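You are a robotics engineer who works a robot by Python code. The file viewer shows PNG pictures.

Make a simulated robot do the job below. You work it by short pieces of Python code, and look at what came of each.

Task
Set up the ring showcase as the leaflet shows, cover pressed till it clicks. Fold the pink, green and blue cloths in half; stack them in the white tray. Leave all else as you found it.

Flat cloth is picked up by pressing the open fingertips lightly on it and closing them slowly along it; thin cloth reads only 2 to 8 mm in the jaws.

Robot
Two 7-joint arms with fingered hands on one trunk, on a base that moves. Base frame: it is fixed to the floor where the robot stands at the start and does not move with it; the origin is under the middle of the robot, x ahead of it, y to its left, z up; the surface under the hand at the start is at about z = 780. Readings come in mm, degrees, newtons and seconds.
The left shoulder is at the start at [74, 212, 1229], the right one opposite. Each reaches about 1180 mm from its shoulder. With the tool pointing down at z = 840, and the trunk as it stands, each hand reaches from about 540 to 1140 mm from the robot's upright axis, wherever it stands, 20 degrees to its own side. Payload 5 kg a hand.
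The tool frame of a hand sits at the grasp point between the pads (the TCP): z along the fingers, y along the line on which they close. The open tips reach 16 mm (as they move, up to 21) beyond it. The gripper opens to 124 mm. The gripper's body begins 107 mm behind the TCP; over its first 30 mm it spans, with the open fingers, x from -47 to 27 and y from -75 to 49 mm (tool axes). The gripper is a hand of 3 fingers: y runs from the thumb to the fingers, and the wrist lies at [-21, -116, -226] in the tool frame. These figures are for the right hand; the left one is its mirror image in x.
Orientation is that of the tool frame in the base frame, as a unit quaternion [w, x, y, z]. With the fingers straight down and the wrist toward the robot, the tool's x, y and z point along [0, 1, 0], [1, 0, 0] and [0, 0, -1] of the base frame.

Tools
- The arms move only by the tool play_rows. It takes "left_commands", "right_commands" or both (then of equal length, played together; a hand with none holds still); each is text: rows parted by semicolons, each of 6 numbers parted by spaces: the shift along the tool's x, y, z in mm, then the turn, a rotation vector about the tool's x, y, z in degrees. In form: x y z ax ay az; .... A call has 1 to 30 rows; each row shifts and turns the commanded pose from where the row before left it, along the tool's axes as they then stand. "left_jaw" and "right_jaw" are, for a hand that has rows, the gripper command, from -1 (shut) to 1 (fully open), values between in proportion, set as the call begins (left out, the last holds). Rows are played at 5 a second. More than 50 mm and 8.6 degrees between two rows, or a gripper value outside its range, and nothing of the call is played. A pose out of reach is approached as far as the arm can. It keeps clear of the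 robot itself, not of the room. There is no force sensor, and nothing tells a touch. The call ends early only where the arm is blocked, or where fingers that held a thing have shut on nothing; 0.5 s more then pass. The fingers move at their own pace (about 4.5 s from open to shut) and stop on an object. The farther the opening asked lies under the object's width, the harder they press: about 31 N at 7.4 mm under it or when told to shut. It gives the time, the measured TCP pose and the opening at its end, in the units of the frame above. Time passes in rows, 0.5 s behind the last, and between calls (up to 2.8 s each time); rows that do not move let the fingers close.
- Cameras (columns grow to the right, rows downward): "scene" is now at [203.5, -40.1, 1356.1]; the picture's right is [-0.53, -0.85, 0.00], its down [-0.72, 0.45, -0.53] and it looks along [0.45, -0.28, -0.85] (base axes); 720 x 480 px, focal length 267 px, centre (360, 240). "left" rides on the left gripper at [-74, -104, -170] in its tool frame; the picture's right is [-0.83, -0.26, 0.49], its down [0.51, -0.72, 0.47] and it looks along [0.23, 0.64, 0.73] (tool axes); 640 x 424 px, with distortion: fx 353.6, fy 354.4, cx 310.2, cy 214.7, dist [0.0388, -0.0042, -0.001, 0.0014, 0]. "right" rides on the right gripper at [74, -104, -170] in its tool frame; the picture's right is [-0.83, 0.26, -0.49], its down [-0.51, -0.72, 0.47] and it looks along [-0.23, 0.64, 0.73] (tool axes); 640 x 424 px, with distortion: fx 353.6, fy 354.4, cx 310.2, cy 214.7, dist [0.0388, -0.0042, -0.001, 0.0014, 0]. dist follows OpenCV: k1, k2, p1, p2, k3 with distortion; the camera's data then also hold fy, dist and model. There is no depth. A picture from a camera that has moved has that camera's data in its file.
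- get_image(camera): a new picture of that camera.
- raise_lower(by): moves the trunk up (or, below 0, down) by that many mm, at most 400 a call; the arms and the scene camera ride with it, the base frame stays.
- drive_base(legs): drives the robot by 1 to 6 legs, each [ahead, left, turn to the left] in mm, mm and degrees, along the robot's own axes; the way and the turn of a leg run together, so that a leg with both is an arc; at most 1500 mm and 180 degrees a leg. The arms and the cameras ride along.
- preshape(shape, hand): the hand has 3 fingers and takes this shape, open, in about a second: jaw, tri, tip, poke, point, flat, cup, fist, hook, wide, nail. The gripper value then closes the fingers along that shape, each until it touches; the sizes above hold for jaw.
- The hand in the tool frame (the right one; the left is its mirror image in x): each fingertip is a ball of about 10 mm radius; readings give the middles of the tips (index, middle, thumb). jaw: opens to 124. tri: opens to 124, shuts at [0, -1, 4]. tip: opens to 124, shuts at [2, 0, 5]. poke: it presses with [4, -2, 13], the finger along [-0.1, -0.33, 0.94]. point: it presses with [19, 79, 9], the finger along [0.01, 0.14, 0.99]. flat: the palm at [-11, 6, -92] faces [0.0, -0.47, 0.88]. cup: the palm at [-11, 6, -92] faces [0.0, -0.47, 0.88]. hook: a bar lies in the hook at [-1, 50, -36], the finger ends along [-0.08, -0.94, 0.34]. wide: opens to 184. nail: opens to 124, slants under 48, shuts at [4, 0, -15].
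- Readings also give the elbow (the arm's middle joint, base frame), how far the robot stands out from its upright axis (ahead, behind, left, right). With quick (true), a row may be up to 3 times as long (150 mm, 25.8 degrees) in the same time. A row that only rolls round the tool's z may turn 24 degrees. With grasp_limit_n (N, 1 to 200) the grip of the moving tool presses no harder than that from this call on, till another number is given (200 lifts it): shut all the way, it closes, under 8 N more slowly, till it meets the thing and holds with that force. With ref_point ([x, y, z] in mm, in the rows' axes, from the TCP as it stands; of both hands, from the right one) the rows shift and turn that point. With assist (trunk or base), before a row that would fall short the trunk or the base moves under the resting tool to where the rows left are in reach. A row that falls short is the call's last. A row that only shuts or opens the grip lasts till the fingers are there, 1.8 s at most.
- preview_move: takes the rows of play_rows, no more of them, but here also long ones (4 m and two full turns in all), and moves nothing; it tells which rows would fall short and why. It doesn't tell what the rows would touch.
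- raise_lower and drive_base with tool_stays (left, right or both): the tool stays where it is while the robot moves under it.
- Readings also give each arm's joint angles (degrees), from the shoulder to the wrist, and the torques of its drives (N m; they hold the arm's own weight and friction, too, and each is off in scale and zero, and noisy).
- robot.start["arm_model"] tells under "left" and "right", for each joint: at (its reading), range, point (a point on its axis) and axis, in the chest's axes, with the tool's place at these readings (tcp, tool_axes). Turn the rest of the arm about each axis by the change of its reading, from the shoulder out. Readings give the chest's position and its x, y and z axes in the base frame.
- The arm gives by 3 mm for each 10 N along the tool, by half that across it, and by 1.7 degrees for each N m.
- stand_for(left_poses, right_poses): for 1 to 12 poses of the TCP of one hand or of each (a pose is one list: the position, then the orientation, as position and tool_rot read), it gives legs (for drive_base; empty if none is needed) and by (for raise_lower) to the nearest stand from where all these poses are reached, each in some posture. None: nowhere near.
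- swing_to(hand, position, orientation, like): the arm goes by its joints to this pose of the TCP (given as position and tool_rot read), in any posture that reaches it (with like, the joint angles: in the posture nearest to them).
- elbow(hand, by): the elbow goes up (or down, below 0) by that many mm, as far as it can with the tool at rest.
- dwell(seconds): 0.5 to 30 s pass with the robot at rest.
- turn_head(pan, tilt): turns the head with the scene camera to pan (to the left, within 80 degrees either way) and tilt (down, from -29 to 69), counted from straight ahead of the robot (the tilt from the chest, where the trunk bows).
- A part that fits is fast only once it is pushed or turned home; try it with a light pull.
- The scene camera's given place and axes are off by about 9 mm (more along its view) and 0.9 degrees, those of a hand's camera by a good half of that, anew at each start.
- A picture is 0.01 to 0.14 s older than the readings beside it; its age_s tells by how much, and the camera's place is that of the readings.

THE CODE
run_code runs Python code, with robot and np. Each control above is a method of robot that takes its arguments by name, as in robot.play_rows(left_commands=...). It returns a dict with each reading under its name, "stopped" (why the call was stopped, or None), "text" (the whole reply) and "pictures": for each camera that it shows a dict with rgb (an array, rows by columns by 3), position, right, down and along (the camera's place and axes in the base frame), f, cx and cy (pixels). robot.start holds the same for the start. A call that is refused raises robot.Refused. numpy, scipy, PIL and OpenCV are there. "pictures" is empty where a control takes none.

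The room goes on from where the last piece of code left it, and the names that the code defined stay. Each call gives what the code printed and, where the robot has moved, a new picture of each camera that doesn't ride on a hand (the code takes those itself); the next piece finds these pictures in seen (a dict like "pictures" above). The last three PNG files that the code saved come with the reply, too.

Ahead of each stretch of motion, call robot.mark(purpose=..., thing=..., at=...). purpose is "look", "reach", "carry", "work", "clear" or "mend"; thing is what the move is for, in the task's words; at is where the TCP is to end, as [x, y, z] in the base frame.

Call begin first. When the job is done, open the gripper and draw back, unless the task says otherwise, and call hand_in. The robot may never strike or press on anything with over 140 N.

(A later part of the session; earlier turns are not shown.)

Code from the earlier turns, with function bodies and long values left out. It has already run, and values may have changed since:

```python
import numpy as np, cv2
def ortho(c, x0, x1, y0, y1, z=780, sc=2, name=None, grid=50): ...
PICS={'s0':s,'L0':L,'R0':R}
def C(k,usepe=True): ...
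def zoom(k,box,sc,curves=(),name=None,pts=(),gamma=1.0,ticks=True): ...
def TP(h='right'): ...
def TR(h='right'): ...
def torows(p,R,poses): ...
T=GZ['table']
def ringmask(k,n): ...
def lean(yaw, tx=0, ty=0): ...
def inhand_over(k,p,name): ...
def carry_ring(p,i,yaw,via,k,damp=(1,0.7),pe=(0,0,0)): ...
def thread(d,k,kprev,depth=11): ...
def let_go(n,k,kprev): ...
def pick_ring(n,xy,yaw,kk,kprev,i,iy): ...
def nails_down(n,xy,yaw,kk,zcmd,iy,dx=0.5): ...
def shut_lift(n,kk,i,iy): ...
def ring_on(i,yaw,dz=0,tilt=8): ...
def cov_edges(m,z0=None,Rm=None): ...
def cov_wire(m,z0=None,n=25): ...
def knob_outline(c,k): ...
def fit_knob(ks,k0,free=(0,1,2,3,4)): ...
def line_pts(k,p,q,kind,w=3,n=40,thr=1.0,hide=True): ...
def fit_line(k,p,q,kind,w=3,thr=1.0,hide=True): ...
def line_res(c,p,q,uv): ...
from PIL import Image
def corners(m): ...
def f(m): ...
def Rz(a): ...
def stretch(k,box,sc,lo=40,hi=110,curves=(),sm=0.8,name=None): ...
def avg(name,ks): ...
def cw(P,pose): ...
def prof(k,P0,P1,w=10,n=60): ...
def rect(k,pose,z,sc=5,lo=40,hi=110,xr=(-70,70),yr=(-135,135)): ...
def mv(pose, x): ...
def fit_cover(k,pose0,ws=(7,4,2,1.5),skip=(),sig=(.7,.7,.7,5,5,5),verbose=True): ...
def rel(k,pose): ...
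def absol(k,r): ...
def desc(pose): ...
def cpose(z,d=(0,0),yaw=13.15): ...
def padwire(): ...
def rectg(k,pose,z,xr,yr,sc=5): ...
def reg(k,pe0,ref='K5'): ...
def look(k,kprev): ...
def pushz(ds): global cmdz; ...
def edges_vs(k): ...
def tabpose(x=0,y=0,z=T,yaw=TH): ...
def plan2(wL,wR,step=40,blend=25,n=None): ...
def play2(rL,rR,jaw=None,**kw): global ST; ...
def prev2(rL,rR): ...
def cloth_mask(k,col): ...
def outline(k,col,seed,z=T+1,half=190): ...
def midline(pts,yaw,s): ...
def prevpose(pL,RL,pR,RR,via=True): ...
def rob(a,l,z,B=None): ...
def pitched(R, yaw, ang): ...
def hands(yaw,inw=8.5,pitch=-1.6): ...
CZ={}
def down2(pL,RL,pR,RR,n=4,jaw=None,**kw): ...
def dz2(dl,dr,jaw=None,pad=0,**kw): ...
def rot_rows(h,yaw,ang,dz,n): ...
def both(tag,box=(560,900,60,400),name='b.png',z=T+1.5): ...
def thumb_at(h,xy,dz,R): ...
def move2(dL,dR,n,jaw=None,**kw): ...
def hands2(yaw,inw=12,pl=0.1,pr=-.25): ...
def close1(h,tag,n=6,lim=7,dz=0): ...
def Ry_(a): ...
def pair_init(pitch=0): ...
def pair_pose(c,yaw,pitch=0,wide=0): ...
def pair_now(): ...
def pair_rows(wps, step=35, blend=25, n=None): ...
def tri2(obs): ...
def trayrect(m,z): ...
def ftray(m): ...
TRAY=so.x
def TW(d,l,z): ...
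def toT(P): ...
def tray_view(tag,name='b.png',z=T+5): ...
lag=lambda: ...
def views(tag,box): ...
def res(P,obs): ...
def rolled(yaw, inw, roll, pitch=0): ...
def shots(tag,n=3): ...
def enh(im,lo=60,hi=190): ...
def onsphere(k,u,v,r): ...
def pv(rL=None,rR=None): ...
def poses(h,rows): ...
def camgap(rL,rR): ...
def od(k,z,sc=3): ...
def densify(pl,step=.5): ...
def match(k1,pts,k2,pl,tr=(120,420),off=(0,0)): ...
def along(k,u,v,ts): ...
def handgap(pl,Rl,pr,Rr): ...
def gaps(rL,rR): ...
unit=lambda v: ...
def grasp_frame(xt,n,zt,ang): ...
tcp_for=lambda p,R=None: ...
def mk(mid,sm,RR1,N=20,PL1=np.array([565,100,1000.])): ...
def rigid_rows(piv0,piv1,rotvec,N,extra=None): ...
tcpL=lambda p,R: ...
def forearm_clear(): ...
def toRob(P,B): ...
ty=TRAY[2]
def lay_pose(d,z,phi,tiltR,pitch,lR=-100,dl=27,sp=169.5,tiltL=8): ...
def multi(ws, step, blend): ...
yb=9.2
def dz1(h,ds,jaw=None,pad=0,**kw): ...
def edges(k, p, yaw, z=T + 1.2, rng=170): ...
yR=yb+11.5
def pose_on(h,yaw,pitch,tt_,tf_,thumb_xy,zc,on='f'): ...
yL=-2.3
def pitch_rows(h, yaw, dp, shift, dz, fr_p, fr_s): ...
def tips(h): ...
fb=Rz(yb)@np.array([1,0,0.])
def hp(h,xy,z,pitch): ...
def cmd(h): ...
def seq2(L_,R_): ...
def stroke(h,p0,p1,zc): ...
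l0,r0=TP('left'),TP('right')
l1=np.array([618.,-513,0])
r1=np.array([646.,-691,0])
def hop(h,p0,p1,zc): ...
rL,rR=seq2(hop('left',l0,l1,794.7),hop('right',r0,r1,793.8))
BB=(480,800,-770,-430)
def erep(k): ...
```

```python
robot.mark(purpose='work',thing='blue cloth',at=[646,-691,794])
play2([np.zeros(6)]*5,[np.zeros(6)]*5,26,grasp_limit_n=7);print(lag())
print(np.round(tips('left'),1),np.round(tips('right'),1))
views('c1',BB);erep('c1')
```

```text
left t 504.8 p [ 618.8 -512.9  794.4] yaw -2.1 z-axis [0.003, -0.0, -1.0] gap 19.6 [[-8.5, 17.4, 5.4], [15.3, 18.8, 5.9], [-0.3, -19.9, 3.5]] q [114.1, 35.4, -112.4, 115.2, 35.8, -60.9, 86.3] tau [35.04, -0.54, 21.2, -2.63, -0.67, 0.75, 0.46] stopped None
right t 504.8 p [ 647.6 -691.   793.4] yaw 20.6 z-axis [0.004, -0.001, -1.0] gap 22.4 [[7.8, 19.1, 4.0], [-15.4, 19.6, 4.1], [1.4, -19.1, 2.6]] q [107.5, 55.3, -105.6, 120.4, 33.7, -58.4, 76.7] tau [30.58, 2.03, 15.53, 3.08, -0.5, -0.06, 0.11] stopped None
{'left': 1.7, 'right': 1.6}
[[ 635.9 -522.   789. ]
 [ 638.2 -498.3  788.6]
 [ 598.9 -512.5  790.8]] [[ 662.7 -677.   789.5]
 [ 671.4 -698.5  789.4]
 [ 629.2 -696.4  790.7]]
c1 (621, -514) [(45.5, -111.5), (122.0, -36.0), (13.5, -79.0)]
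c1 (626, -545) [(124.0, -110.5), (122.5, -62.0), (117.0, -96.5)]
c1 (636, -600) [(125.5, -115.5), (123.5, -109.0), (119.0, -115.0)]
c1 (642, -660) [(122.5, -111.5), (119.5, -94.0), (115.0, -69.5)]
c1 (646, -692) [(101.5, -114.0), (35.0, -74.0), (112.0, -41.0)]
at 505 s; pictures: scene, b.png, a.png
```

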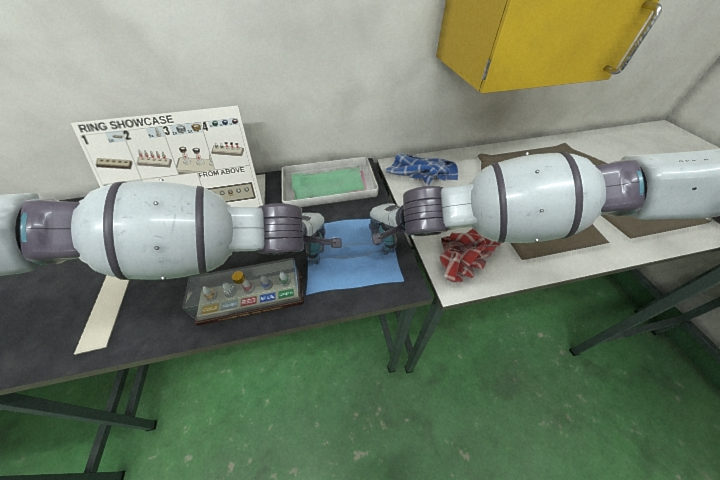

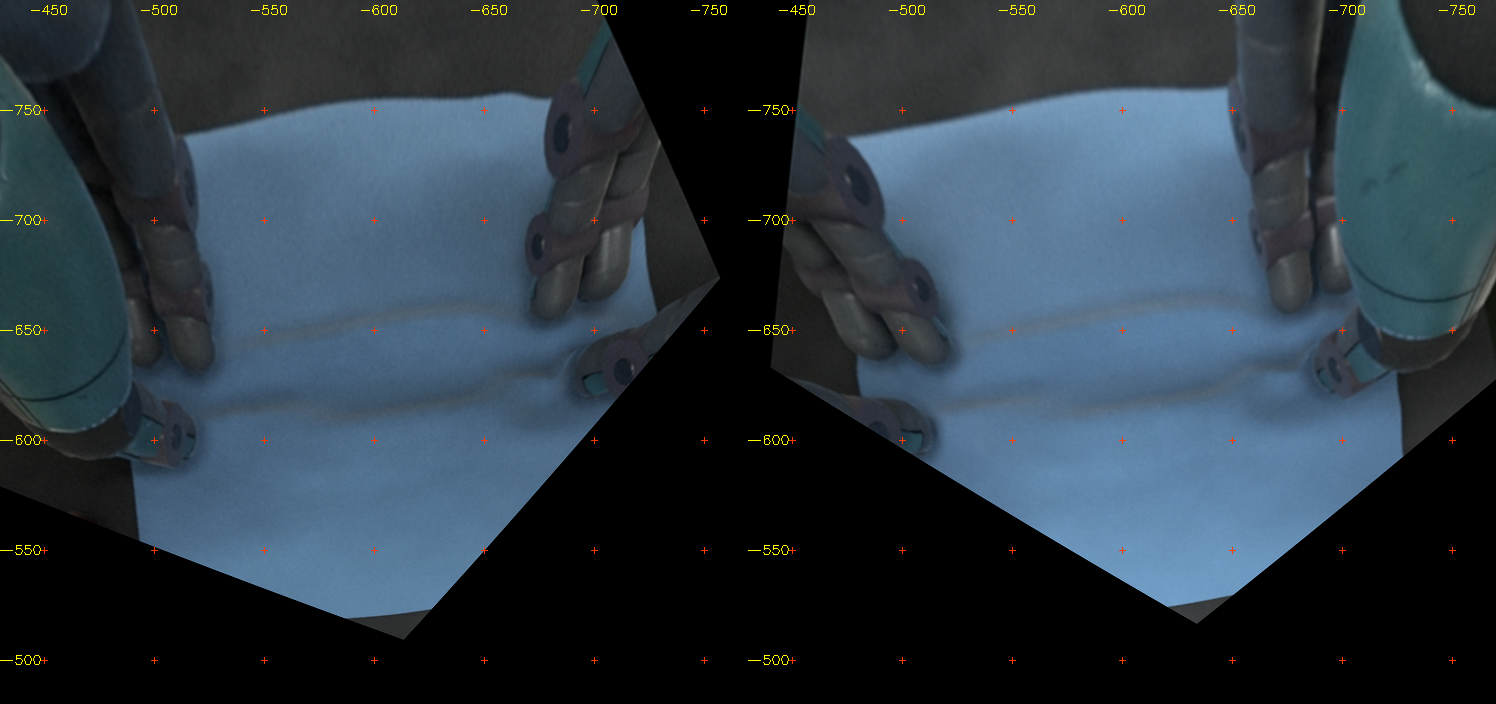

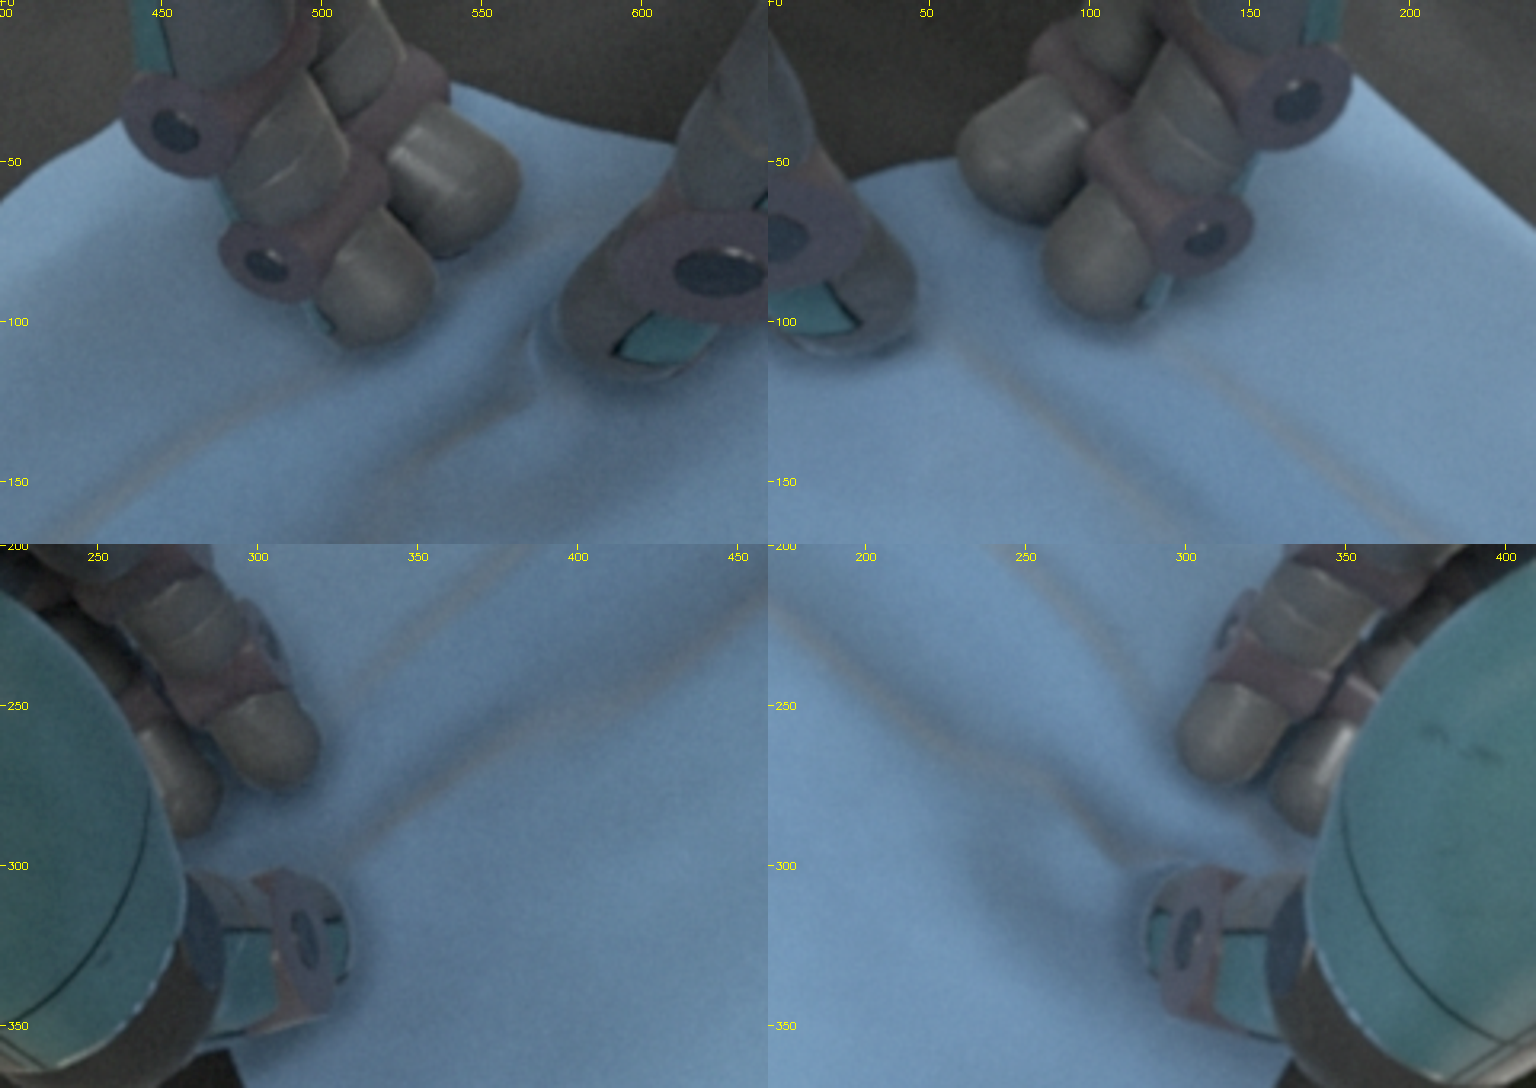

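```python
fp=[.6,1,1,1];fs=[.25,.55,.85,1]
rL=pitch_rows('left',yL,0,5.5,-0.6,fp,fs);rR=pitch_rows('right',yR,0,6.5,-0.7,fp,fs)
play2(rL,rR,(13,13),grasp_limit_n=7);CZ['left']-=0.6;CZ['right']-=0.7;print(lag())
print(np.round(tips('left'),1),np.round(tips('right'),1))
views('c2',BB);erep('c2')
```

```text
left t 506.3 p [ 623.8 -513.   793.4] yaw -2.1 z-axis [0.003, -0.0, -1.0] gap 12.6 [[-8.4, 10.9, 4.0], [14.7, 13.3, 3.9], [-0.7, -13.1, 1.7]] q [114.0, 35.1, -112.2, 114.3, 36.1, -60.6, 85.9] tau [36.43, -0.92, 21.03, -2.72, -0.98, 0.73, 0.52] stopped None
right t 506.3 p [ 652.8 -688.5  792.9] yaw 20.7 z-axis [0.002, -0.001, -1.0] gap 12.6 [[8.0, 10.8, 4.0], [-15.1, 13.9, 4.1], [-0.2, -12.1, 2.2]] q [107.6, 54.8, -105.4, 119.5, 34.4, -58.1, 76.2] tau [30.27, 1.68, 16.71, 2.48, -0.79, 0.19, 0.26] stopped None
{'left': 1.3, 'right': 1.8}
[[ 634.4 -521.8  789.4]
 [ 637.6 -498.8  789.5]
 [ 610.7 -513.2  791.7]] [[ 660.1 -677.2  788.9]
 [ 671.1 -697.7  788.8]
 [ 641.6 -693.   790.7]]
c2 (621, -514) [(55.0, -101.0), (121.5, -31.5), (119.0, -73.0)]
c2 (626, -545) [(122.5, -100.0), (121.5, -58.0), (116.0, -91.0)]
c2 (636, -600) [(123.5, -107.0), (122.0, -104.5), (117.0, -106.5)]
c2 (642, -660) [(119.5, -103.0), (117.5, -87.0), (113.0, -65.5)]
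c2 (646, -692) [(78.0, -104.5), (144.5, -67.0), (109.5, -37.0)]
at 507 s; pictures: scene, b.png, a.png
```

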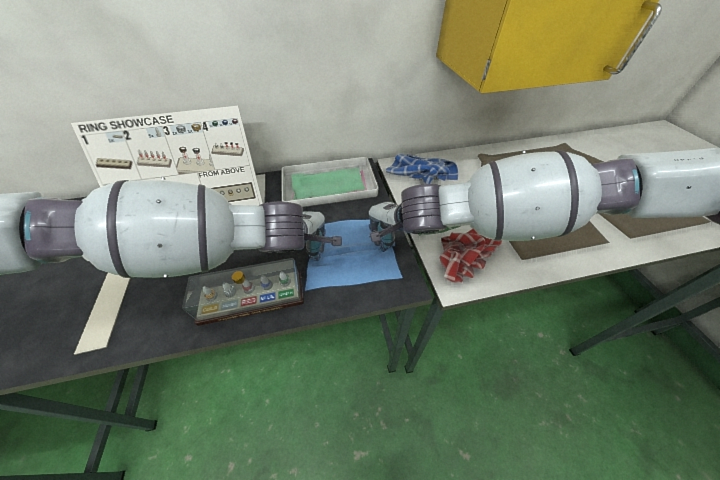

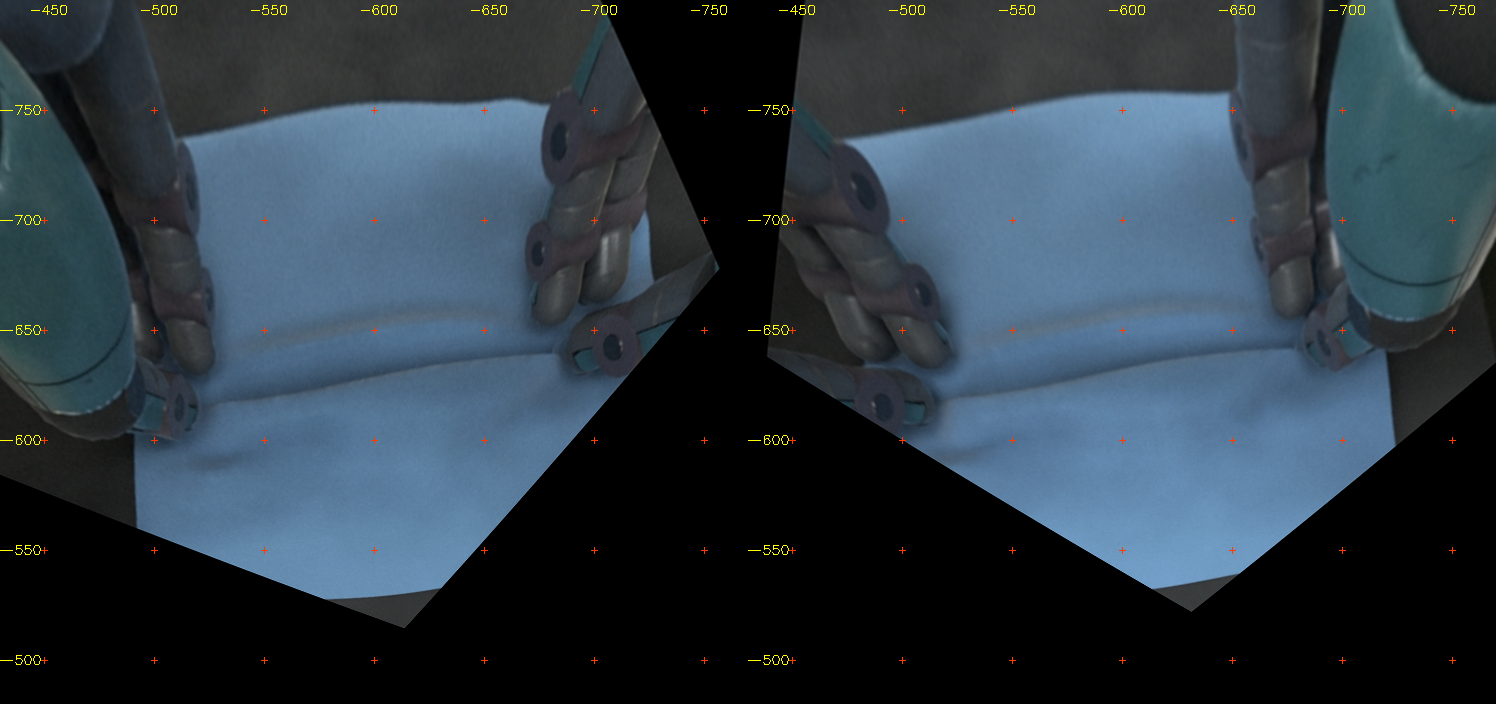

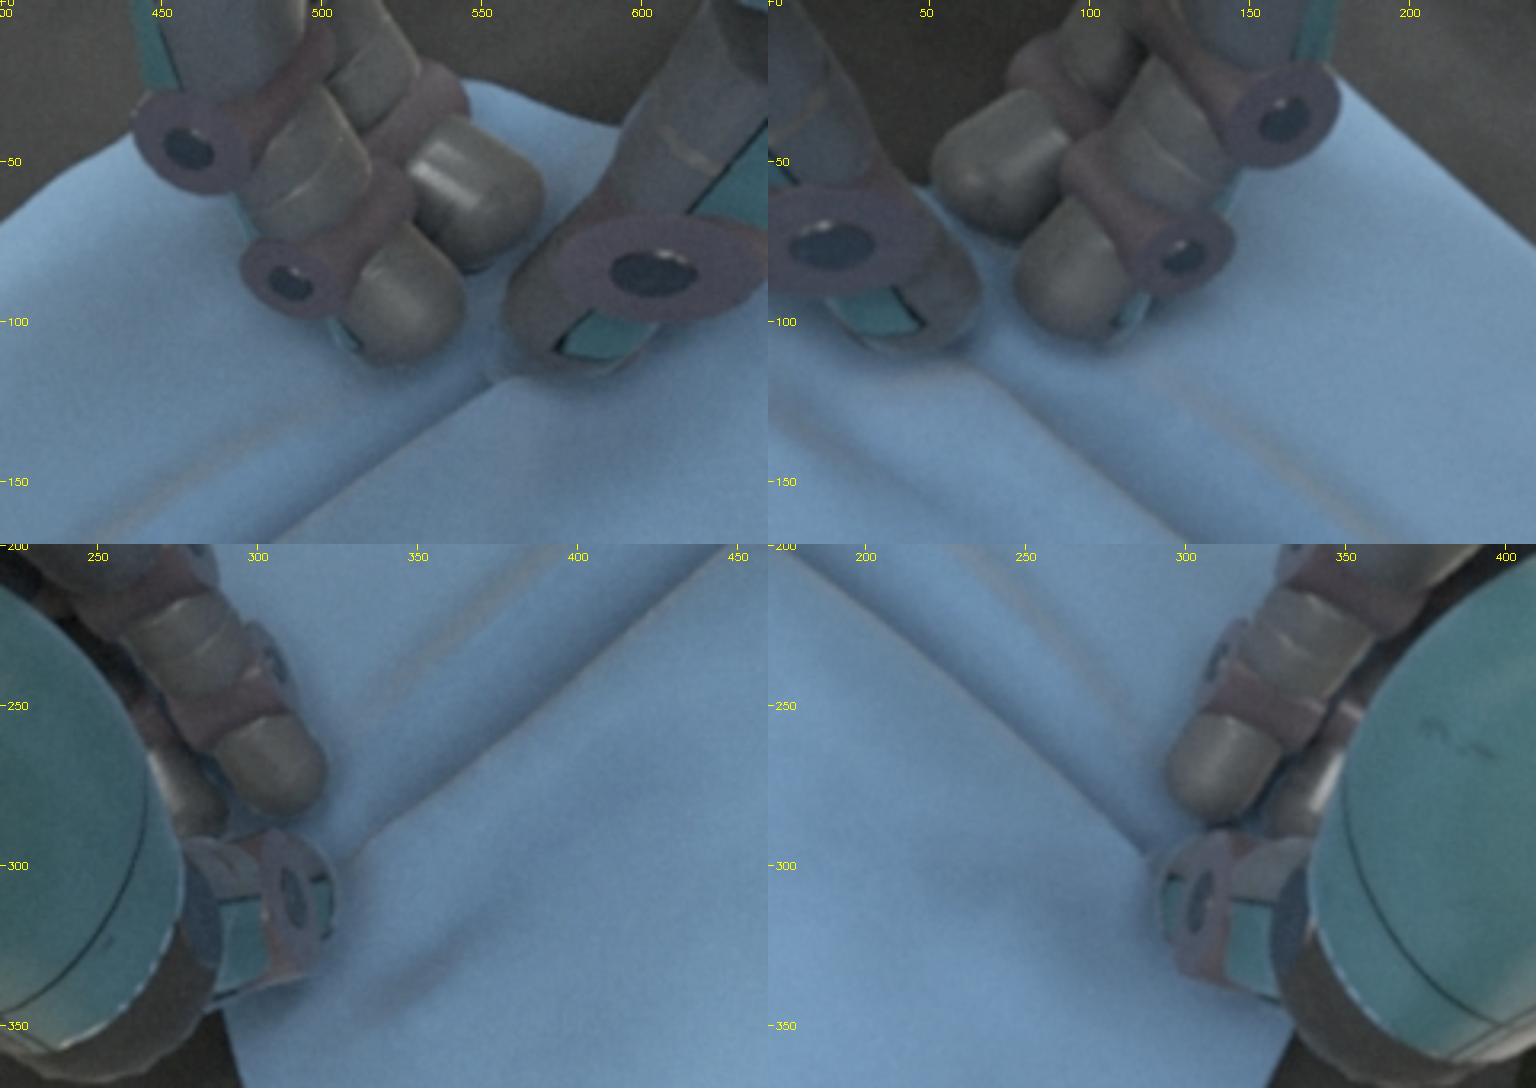

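```python
ks=list(PICS.keys());print(len(ks));print(ks[-330:])
```

```text
402
['Q2c', 'Q3', 'Q4a', 'Q4b', 'Q4c', 'Q5', 'Q6', 'Q7', 'U1', 'U2a', 'U2b', 'U2c', 'U5', 'U6', 'U7', 'V1', 'V2a', 'V2b', 'V2c', 'V5', 'V6', 'V7', 'K1', 'K2', 'K3', 'K4', 'K4_0', 'K4_1', 'K4_2', 'K5_0', 'K5_1', 'K5_2', 'K5', 'K6_0', 'K6_1', 'K6_2', 'K6', 'K7_0', 'K7_1', 'K7_2', 'K7', 'K8_0', 'K8_1', 'K8_2', 'K8', 'K9_0', 'K9_1', 'K9_2', 'K9', 'K10_0', 'K10_1', 'K10_2', 'K10', 'K11_0', 'K11_1', 'K11_2', 'K11', 'K12_0', 'K12_1', 'K12_2', 'K12', 'K13', 'L2', 's10', 's10_0', 's10_1', 's10_2', 'La', 'Ra', 'Lb', 'Rb', 'Lc', 'Rc', 'Lc0', 'Rc0', 'Lc1', 'Rc1', 'Lc2', 'Rc2', 'Ld', 'Rd', 'Le', 'Re', 'Lf', 'Rf', 'Lg', 'Rg', 'Lh', 'Rh', 'Li', 'Ri', 'Lj', 'Rj', 'Lj0', 'Rj0', 'Lj1', 'Rj1', 's11', 'Lk', 'Rk', 's12', 'Ll', 'Rl', 'Lm', 'Rm', 'Ln', 'Rn', 's13_0', 's13_1', 's13_2', 's13', 'Lo', 'Ro', 's14', 'Lp', 'Rp', 's15', 'Lq', 'Rq', 'Lr', 'Rr', 'Ls', 'Rs', 's16_0', 's16_1', 's16_2', 's16', 'Lt', 'Rt', 'Lu', 'Ru', 'Lv', 'Rv', 's17_0', 's17_1', 's17_2', 's17', 'Lw', 'Rw', 'Lx', 'Rx', 'Ly', 'Ry', 'Lz', 'Rz', 'LA', 'RA', 's18_0', 's18_1', 's18_2', 's18', 's19_0', 's19_1', 's19_2', 's19', 'LB', 'RB', 'LC', 'RC', 'SC', 'LD', 'RD', 'SD', 'LE', 'RE', 'SE', 'LF', 'RF', 'SF', 'LG', 'RG', 'SG', 'LH', 'RH', 'SH', 's20_0', 's20_1', 's20_2', 's20', 'LI', 'RI', 'LJ', 'RJ', 'SJ', 'LK', 'RK', 'SK', 'LL', 'RL', 'SL', 'LM', 'RM', 'SM', 'LN', 'RN', 'SN', 'LO', 'RO', 'SO', 'LP', 'RP', 'SP', 'LQ', 'RQ', 'SQ', 'LR', 'RR', 'SR', 'Sa', 'La0', 'Ra0', 'Sa0', 'La1', 'Ra1', 'Sa1', 'La2', 'Ra2', 'Sa2', 'La3', 'Ra3', 'Sa3', 'SA', 'L_0', 'R_0', 'S_0', 'L_1', 'R_1', 'S_1', 'L_2', 'R_2', 'S_2', 'SB', 'L_3', 'R_3', 'S_3', 'L_4', 'R_4', 'S_4', 'L_5', 'R_5', 'S_5', 'L_6', 'R_6', 'S_6', 'L_7', 'R_7', 'S_7', 'SI', 'LS', 'RS', 'SS', 'LT', 'RT', 'ST',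 'LU', 'RU', 'SU', 'LV', 'RV', 'SV', 'LW', 'RW', 'SW', 'LX', 'RX', 'SX', 'LY', 'RY', 'SY', 'LZ', 'RZ', 'SZ', 'Sb', 'Sc', 'Sd', 'Se', 'Sf', 'Sg', 'Sh', 'Si', 'Sj', 'Sk', 'Sl', 'Sm', 'Sn', 'So', 'Sp', 'Sq', 'Sr', 'Ss', 'St', 'Su', 'Sv', 'Sw', 'Sx', 'Sy', 'Sz', 'Lb0', 'Rb0', 'Sb0', 'Lb1', 'Rb1', 'Sb1', 'Lb2', 'Rb2', 'Sb2', 'Lb3', 'Rb3', 'Sb3', 'Lb4', 'Rb4', 'Sb4', 'Lb5', 'Rb5', 'Sb5', 'Lb6', 'Rb6', 'Sb6', 'Lb7', 'Rb7', 'Sb7', 'Lb8', 'Rb8', 'Sb8', 'Lb9', 'Rb9', 'Sb9', 'Sc0', 'Sc1', 'Sc2']
at 507 s; pictures: none, as the robot has not moved
```

```python
print(PICS['Rc2'].keys())
out=[]
for k in ks:
    if k[0] in 'LR' and len(k)<=3 and '_' not in k:
        c=PICS[k];p=np.array(c['position'])
        if p[2]<985: out.append((k,np.round(p).astype(int).tolist()))
print(out)
```

```text
dict_keys(['position', 'right', 'down', 'along', 'f', 'cx', 'cy', 'fy', 'dist', 'model', 'age_s', 'rgb', 'tp', 'tR', 'tips', 'cam'])
[('R6', [556, -287, 980]), ('R7', [556, -287, 980]), ('R9', [380, -380, 984]), ('R10', [380, -379, 976]), ('R11', [380, -379, 975]), ('R12', [380, -380, 978]), ('R19', [470, -110, 971]), ('R20', [470, -110, 971]), ('Lc0', [513, -584, 964]), ('Rc0', [523, -659, 964]), ('Lc1', [513, -583, 963]), ('Rc1', [523, -659, 963]), ('Lc2', [518, -584, 962]), ('Rc2', [529, -657, 963]), ('Lj0', [603, 260, 964]), ('Rj0', [612, 182, 963]), ('Lj1', [603, 260, 964]), ('Rj1', [612, 182, 963]), ('Lv', [486, -584, 965]), ('Rv', [498, -661, 964]), ('Lw', [486, -584, 965]), ('Rw', [499, -661, 965]), ('Lx', [486, -584, 965]), ('Rx', [498, -661, 966]), ('Ly', [486, -584, 965]), ('Ry', [498, -661, 966]), ('Lz', [485, -584, 965]), ('Rz', [499, -660, 961]), ('LA', [486, -584, 965]), ('RA', [504, -658, 967]), ('LI', [360, 0, 942]), ('LJ', [392, 1, 907]), ('LL', [318, 186, 965]), ('RL', [331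, 110, 964]), ('LR', [319, 185, 976]), ('RR', [332, 109, 978]), ('Lb0', [486, -584, 965]), ('Rb0', [504, -658, 967]), ('Lb1', [486, -584, 965]), ('Rb1', [515, -654, 967]), ('Lb2', [486, -584, 965]), ('Rb2', [515, -655, 978]), ('Lb3', [486, -584, 965]), ('Rb3', [518, -653, 967]), ('Lb4', [486, -584, 965]), ('Rb4', [509, -654, 967]), ('Lb5', [486, -584, 965]), ('Rb5', [498, -659, 967]), ('Lb6', [481, -584, 967]), ('Rb6', [498, -659, 967]), ('Lb7', [482, -584, 962]), ('Rb7', [498, -659, 967]), ('Lb8', [483, -584, 963]), ('Rb8', [492, -661, 963]), ('Lb9', [598, -568, 970]), ('Rb9', [604, -641, 970])]
at 507 s; pictures: none, as the robot has not moved
```

```python
def strip(keys):
    rows=[]
    for k in keys:
        rows.append(np.hstack([zoom('L'+k,(400,0,640,150),1.7,gamma=.8,ticks=False),zoom('L'+k,(220,210,460,360),1.7,gamma=.8,ticks=False),zoom('R'+k,(0,0,240,150),1.7,gamma=.8,ticks=False),zoom('R'+k,(170,210,410,360),1.7,gamma=.8,ticks=False)]))
        for h in 'LR':
            c=PICS[h+k];print(h+k,np.round(c['tp'],1),np.round(np.array(c['tR'])[:,2],3),c['tips'])
    return np.vstack(rows)
Image.fromarray(strip(['j0','L','R'])).save('a.png')
Image.fromarray(strip(['v','w','x','y','z','A'])).save('b.png')
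```

```text
Lj0 [705.5 335.1 795.5] [ 0.  0. -1.] [[-9.1  7.7  4.7]
 [16.8  1.6  5.6]
 [ 0.3 -6.3  3.6]]
Rj0 [734.3 142.7 792.9] [ 0.  0. -1.] [[  9.1  20.9   4.1]
 [-15.6   2.3   5. ]
 [  1.9  -5.5   2.9]]
LL [419.4 262.2 795.6] [-0. -0. -1.] [[ -9.6  33.2   4.5]
 [ 14.8  33.1   5.1]
 [  0.6 -33.7   3. ]]
RL [456.6  82.3 793.9] [-0. -0. -1.] [[  7.8  18.2   3.1]
 [-15.1   2.6   5. ]
 [  2.4  -5.    3.2]]
LR [421.  262.4 808.2] [ 0. -0. -1.] [[-9.5 10.3  4.8]
 [15.6  6.1  2.8]
 [ 0.2 -5.7  1.6]]
RR [457.   81.9 807.4] [-0. -0. -1.] [[  9.4  17.4   4.7]
 [-15.1  -1.4   2.4]
 [  3.7   1.3   0.4]]
Lv [ 591.2 -513.9  795.4] [-0. -0. -1.] [[ -7.6  36.1   5.1]
 [ 16.6  36.8   4.4]
 [  0.6 -38.3   3.1]]
Rv [ 623.  -692.8  794.1] [ 0.  0. -1.] [[  8.4  37.    5.3]
 [-15.1  37.1   5.2]
 [ -0.2 -37.8   4.1]]
Lw [ 591.2 -513.9  795.3] [-0. -0. -1.] [[ -7.6  36.1   5.1]
 [ 16.6  36.8   4.4]
 [  0.6 -38.3   3.1]]
Rw [ 623.3 -692.1  794.5] [ 0.  0. -1.] [[  7.8  26.6   4.5]
 [-14.8  24.7   5.9]
 [ -0.5 -27.6   4.7]]
Lx [ 590.6 -513.7  795.7] [-0. -0. -1.] [[ -7.6  36.1   5.1]
 [ 16.6  36.8   4.4]
 [  0.6 -38.3   3.1]]
Rx [ 621.8 -691.5  795.2] [ 0.  0. -1.] [[  8.8   2.9   5. ]
 [-15.7   1.3   3.9]
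 [ -0.3 -13.2   5.3]]
Ly [ 590.6 -513.7  795.7] [-0. -0. -1.] [[ -7.6  36.1   5.1]
 [ 16.6  36.8   4.4]
 [  0.6 -38.3   3.1]]
Ry [ 621.8 -691.5  795.2] [ 0.  0. -1.] [[  8.8   2.9   5. ]
 [-15.7   1.3   3.9]
 [ -0.3 -13.2   5.3]]
Lz [ 590.6 -513.6  795.7] [-0. -0. -1.] [[ -7.6  36.1   5.1]
 [ 16.6  36.8   4.4]
 [  0.6 -38.3   3.1]]
Rz [ 630.4 -688.8  795.9] [ 0.  0. -1.] [[  7.8  22.    4.7]
 [-16.   22.6   4.7]
 [  0.1 -26.6   4.3]]
LA [ 591.1 -514.   795.6] [-0. -0. -1.] [[ -7.6  36.1   5.1]
 [ 16.6  36.8   4.4]
 [  0.6 -38.3   3.1]]
RA [ 623.3 -691.   793.5] [-0. -0. -1.] [[  7.4  14.6   3.1]
 [-15.4  15.1   3.5]
 [  1.5 -13.2   1.7]]
at 507 s; pictures: a.png, b.png
```

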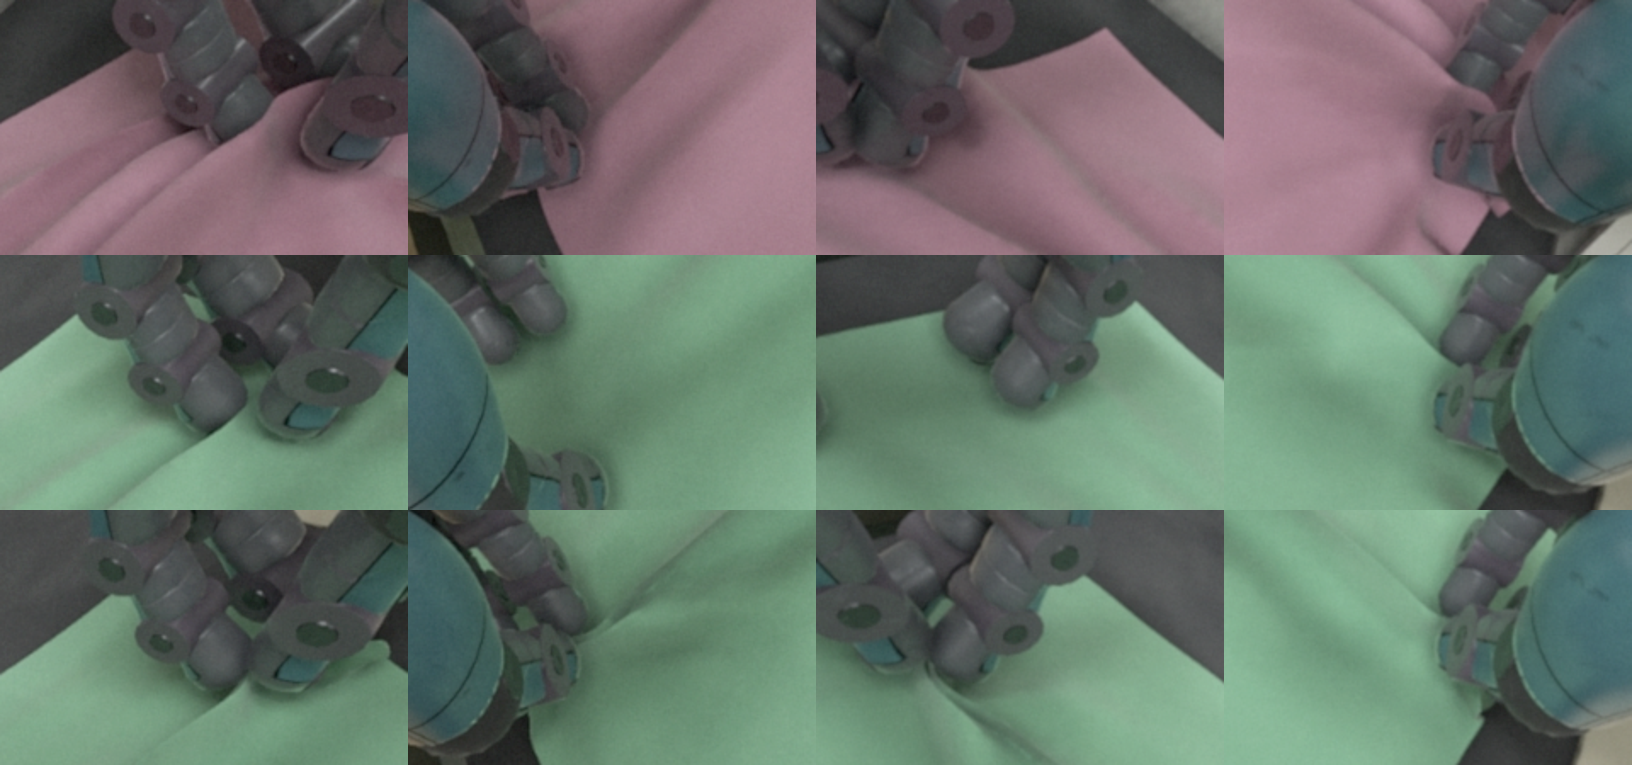

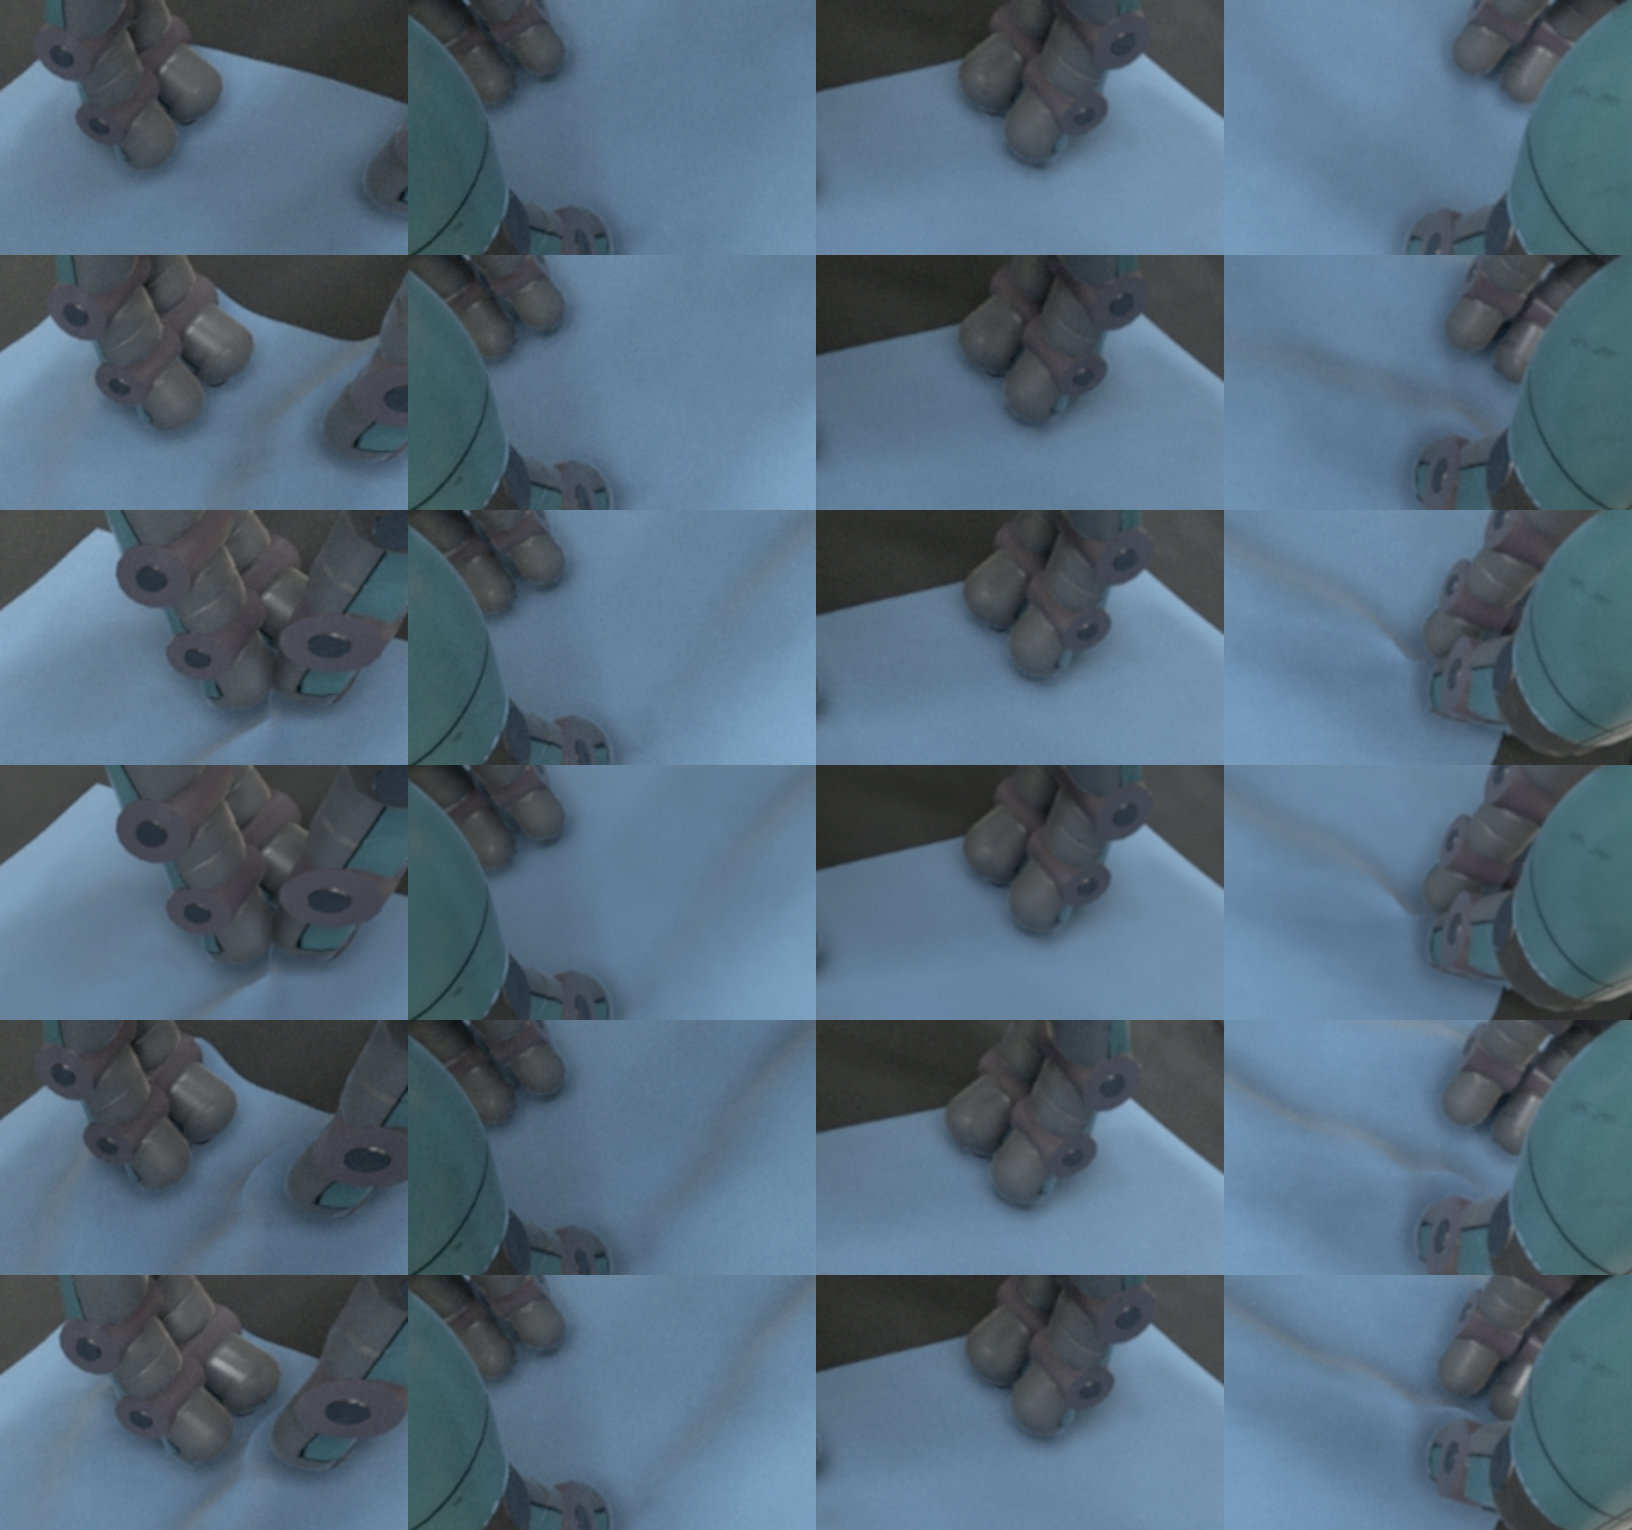

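```python
robot.mark(purpose='mend',thing='blue cloth',at=[662,-687,815])
fb=Rz(8)@np.array([1,0,0.])
l0,r0=TP('left'),TP('right')
def up(h,p0,zc): return [hp(h,p0+fb*s,zc+z,a) for s,z,a in ((0,4,0),(0,11,0.3),(1,18,.8),(3,22,1))]
rL,rR=seq2(up('left',l0,794.5),up('right',r0,793.6))
play2(rL,rR,None,grasp_limit_n=200);CZ['left']=816.5;CZ['right']=815.6;print(lag())
views('c3',BB);erep('c3')
```

```text
left t 508.1 p [ 627.1 -513.1  817.3] yaw -2.4 z-axis [-0.018, -0.001, -1.0] gap 14.6 [[-8.5, 16.3, 5.3], [15.3, 15.4, 3.8], [-0.2, -17.8, 2.8]] q [116.6, 35.1, -111.9, 114.6, 40.6, -60.5, 83.8] tau [36.52, -0.96, 21.61, -4.17, -1.15, 0.73, 0.48] stopped None
right t 508.1 p [ 656.3 -688.1  814.7] yaw 20.8 z-axis [-0.018, -0.009, -1.0] gap 15.1 [[8.5, 15.6, 5.4], [-15.4, 16.0, 5.0], [0.1, -18.3, 3.0]] q [110.6, 54.8, -105.8, 119.8, 38.8, -58.8, 74.4] tau [33.65, 0.87, 20.04, 2.66, -1.02, 0.36, 0.31] stopped None
{'left': 0.8, 'right': -0.9}
c3 (621, -514) [(91.5, -99.5), (121.5, -32.0), (30.5, -69.5)]
c3 (626, -545) [(122.0, -100.5), (121.5, -58.5), (116.5, -87.5)]
c3 (636, -600) [(123.0, -107.0), (122.5, -104.0), (118.0, -106.0)]
c3 (642, -660) [(119.0, -103.0), (118.0, -84.0), (113.5, -68.0)]
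c3 (646, -692) [(40.5, -103.5), (37.0, -63.5), (109.0, -39.5)]
at 508 s; pictures: scene, b.png, a.png
```

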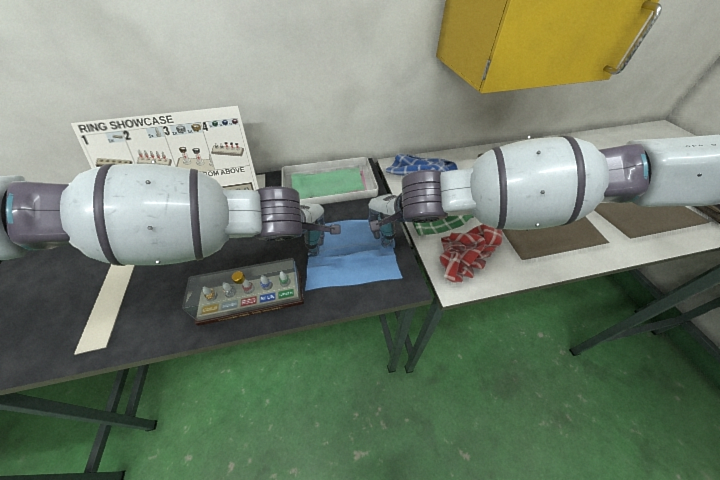

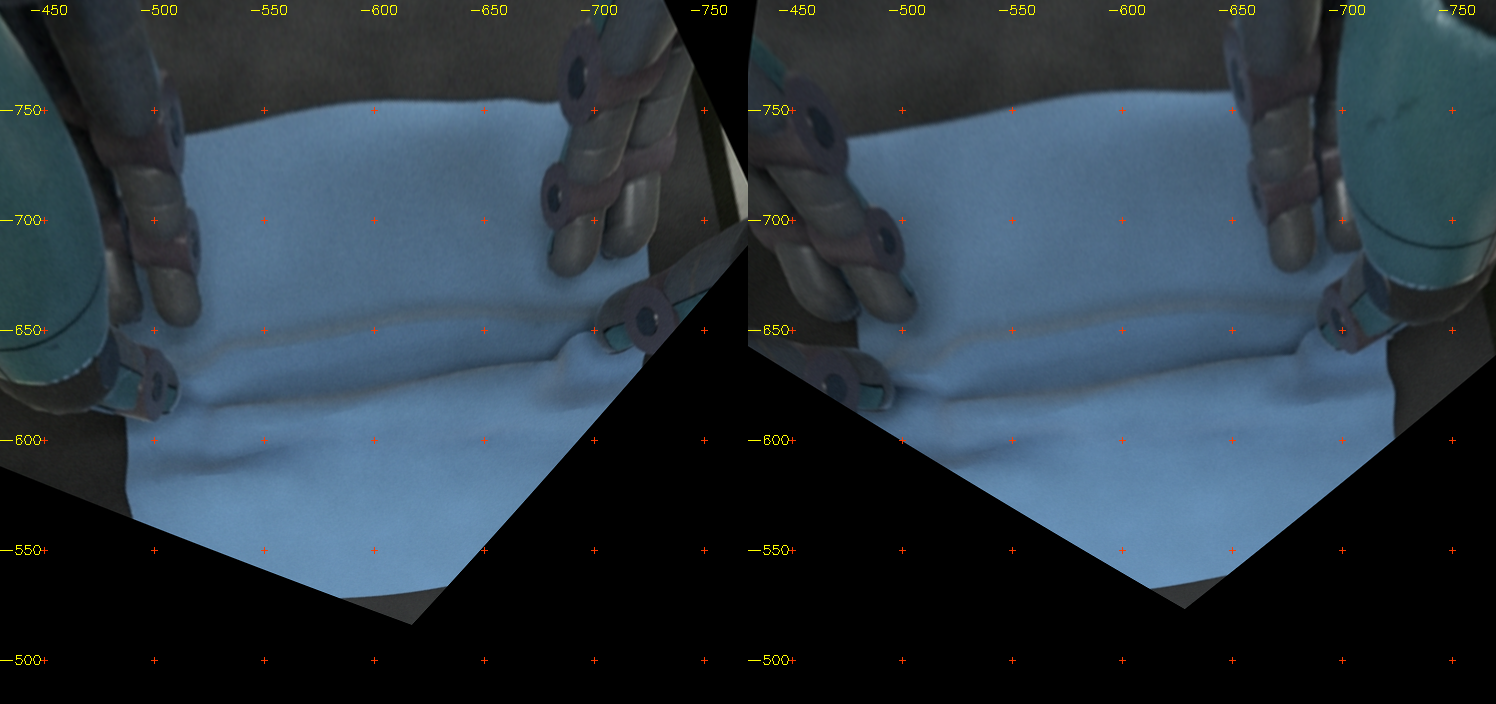

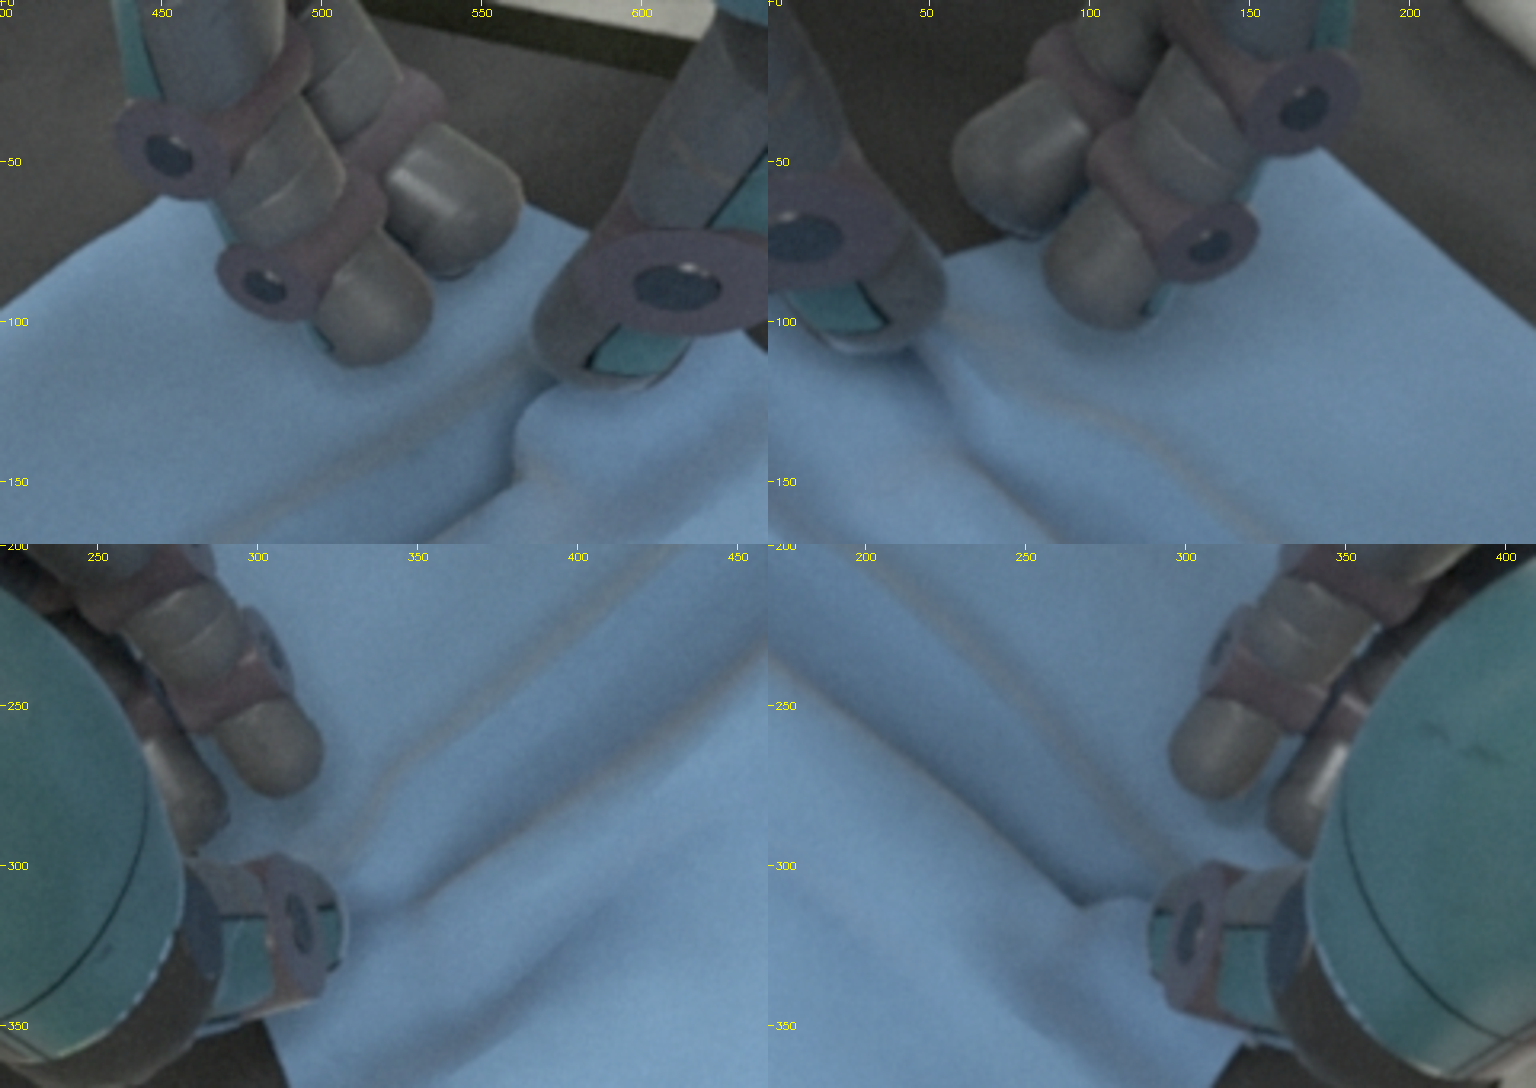

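```python
robot.mark(purpose='reach',thing='blue cloth',at=[651,-692,794])
l1=np.array([626.,-511,0]);r1=np.array([651.,-692,0]);l0,r0=TP('left'),TP('right')
def dn(h,p0,p1,zc): return [hp(h,p0+(p1-p0)*f,zc+z,1+.5*f) for f,z in ((.3,21),(.6,20),(.9,18),(1,15),(1,11),(1,7),(1,3.5),(1,1),(1,-1),(1,-2.2))]
rL,rR=seq2(dn('left',l0,l1,795.3),dn('right',r0,r1,794.1))
print(min(gaps(rL,rR)))
play2(rL,rR,(46,45));CZ['left']=793.1;CZ['right']=791.9;print(lag())
print(np.round(tips('left'),1),np.round(tips('right'),1))
views('c4',BB);erep('c4')
```

```text
26
left t 510.5 p [ 626.5 -511.   795.2] yaw -2.1 z-axis [-0.023, 0.003, -1.0] gap 46.2 [[-8.4, 32.3, 5.4], [14.2, 31.5, 4.9], [0.1, -33.9, 3.1]] q [114.4, 34.8, -112.1, 113.4, 38.5, -60.2, 84.2] tau [33.99, -0.37, 20.08, -3.19, -0.75, 0.84, 0.6] stopped None
right t 510.5 p [ 650.8 -692.1  794.1] yaw 20.6 z-axis [-0.02, -0.008, -1.0] gap 45.6 [[8.0, 31.9, 5.4], [-14.7, 32.8, 4.9], [-0.2, -33.1, 2.6]] q [108.3, 55.0, -105.8, 119.3, 36.4, -58.0, 75.2] tau [29.09, 1.45, 15.43, 3.16, -0.37, 0.35, 0.25] stopped None
{'left': 2.1, 'right': 2.2}
[[ 658.3 -520.6  789. ]
 [ 658.4 -498.   789.6]
 [ 592.6 -509.6  792.9]] [[ 677.7 -673.4  788. ]
 [ 686.6 -694.4  788.5]
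 [ 619.8 -704.   792.2]]
c4 (621, -514) [(67.5, -100.0), (121.0, -32.0), (37.5, -71.5)]
c4 (626, -545) [(122.0, -100.5), (121.5, -58.5), (115.5, -89.5)]
c4 (636, -600) [(123.5, -107.0), (122.0, -104.5), (117.0, -106.0)]
c4 (642, -660) [(119.0, -102.5), (117.5, -92.0), (113.0, -61.5)]
c4 (646, -692) [(37.0, -104.5), (38.5, -72.0), (88.0, -33.0)]
at 511 s; pictures: scene, b.png, a.png
```

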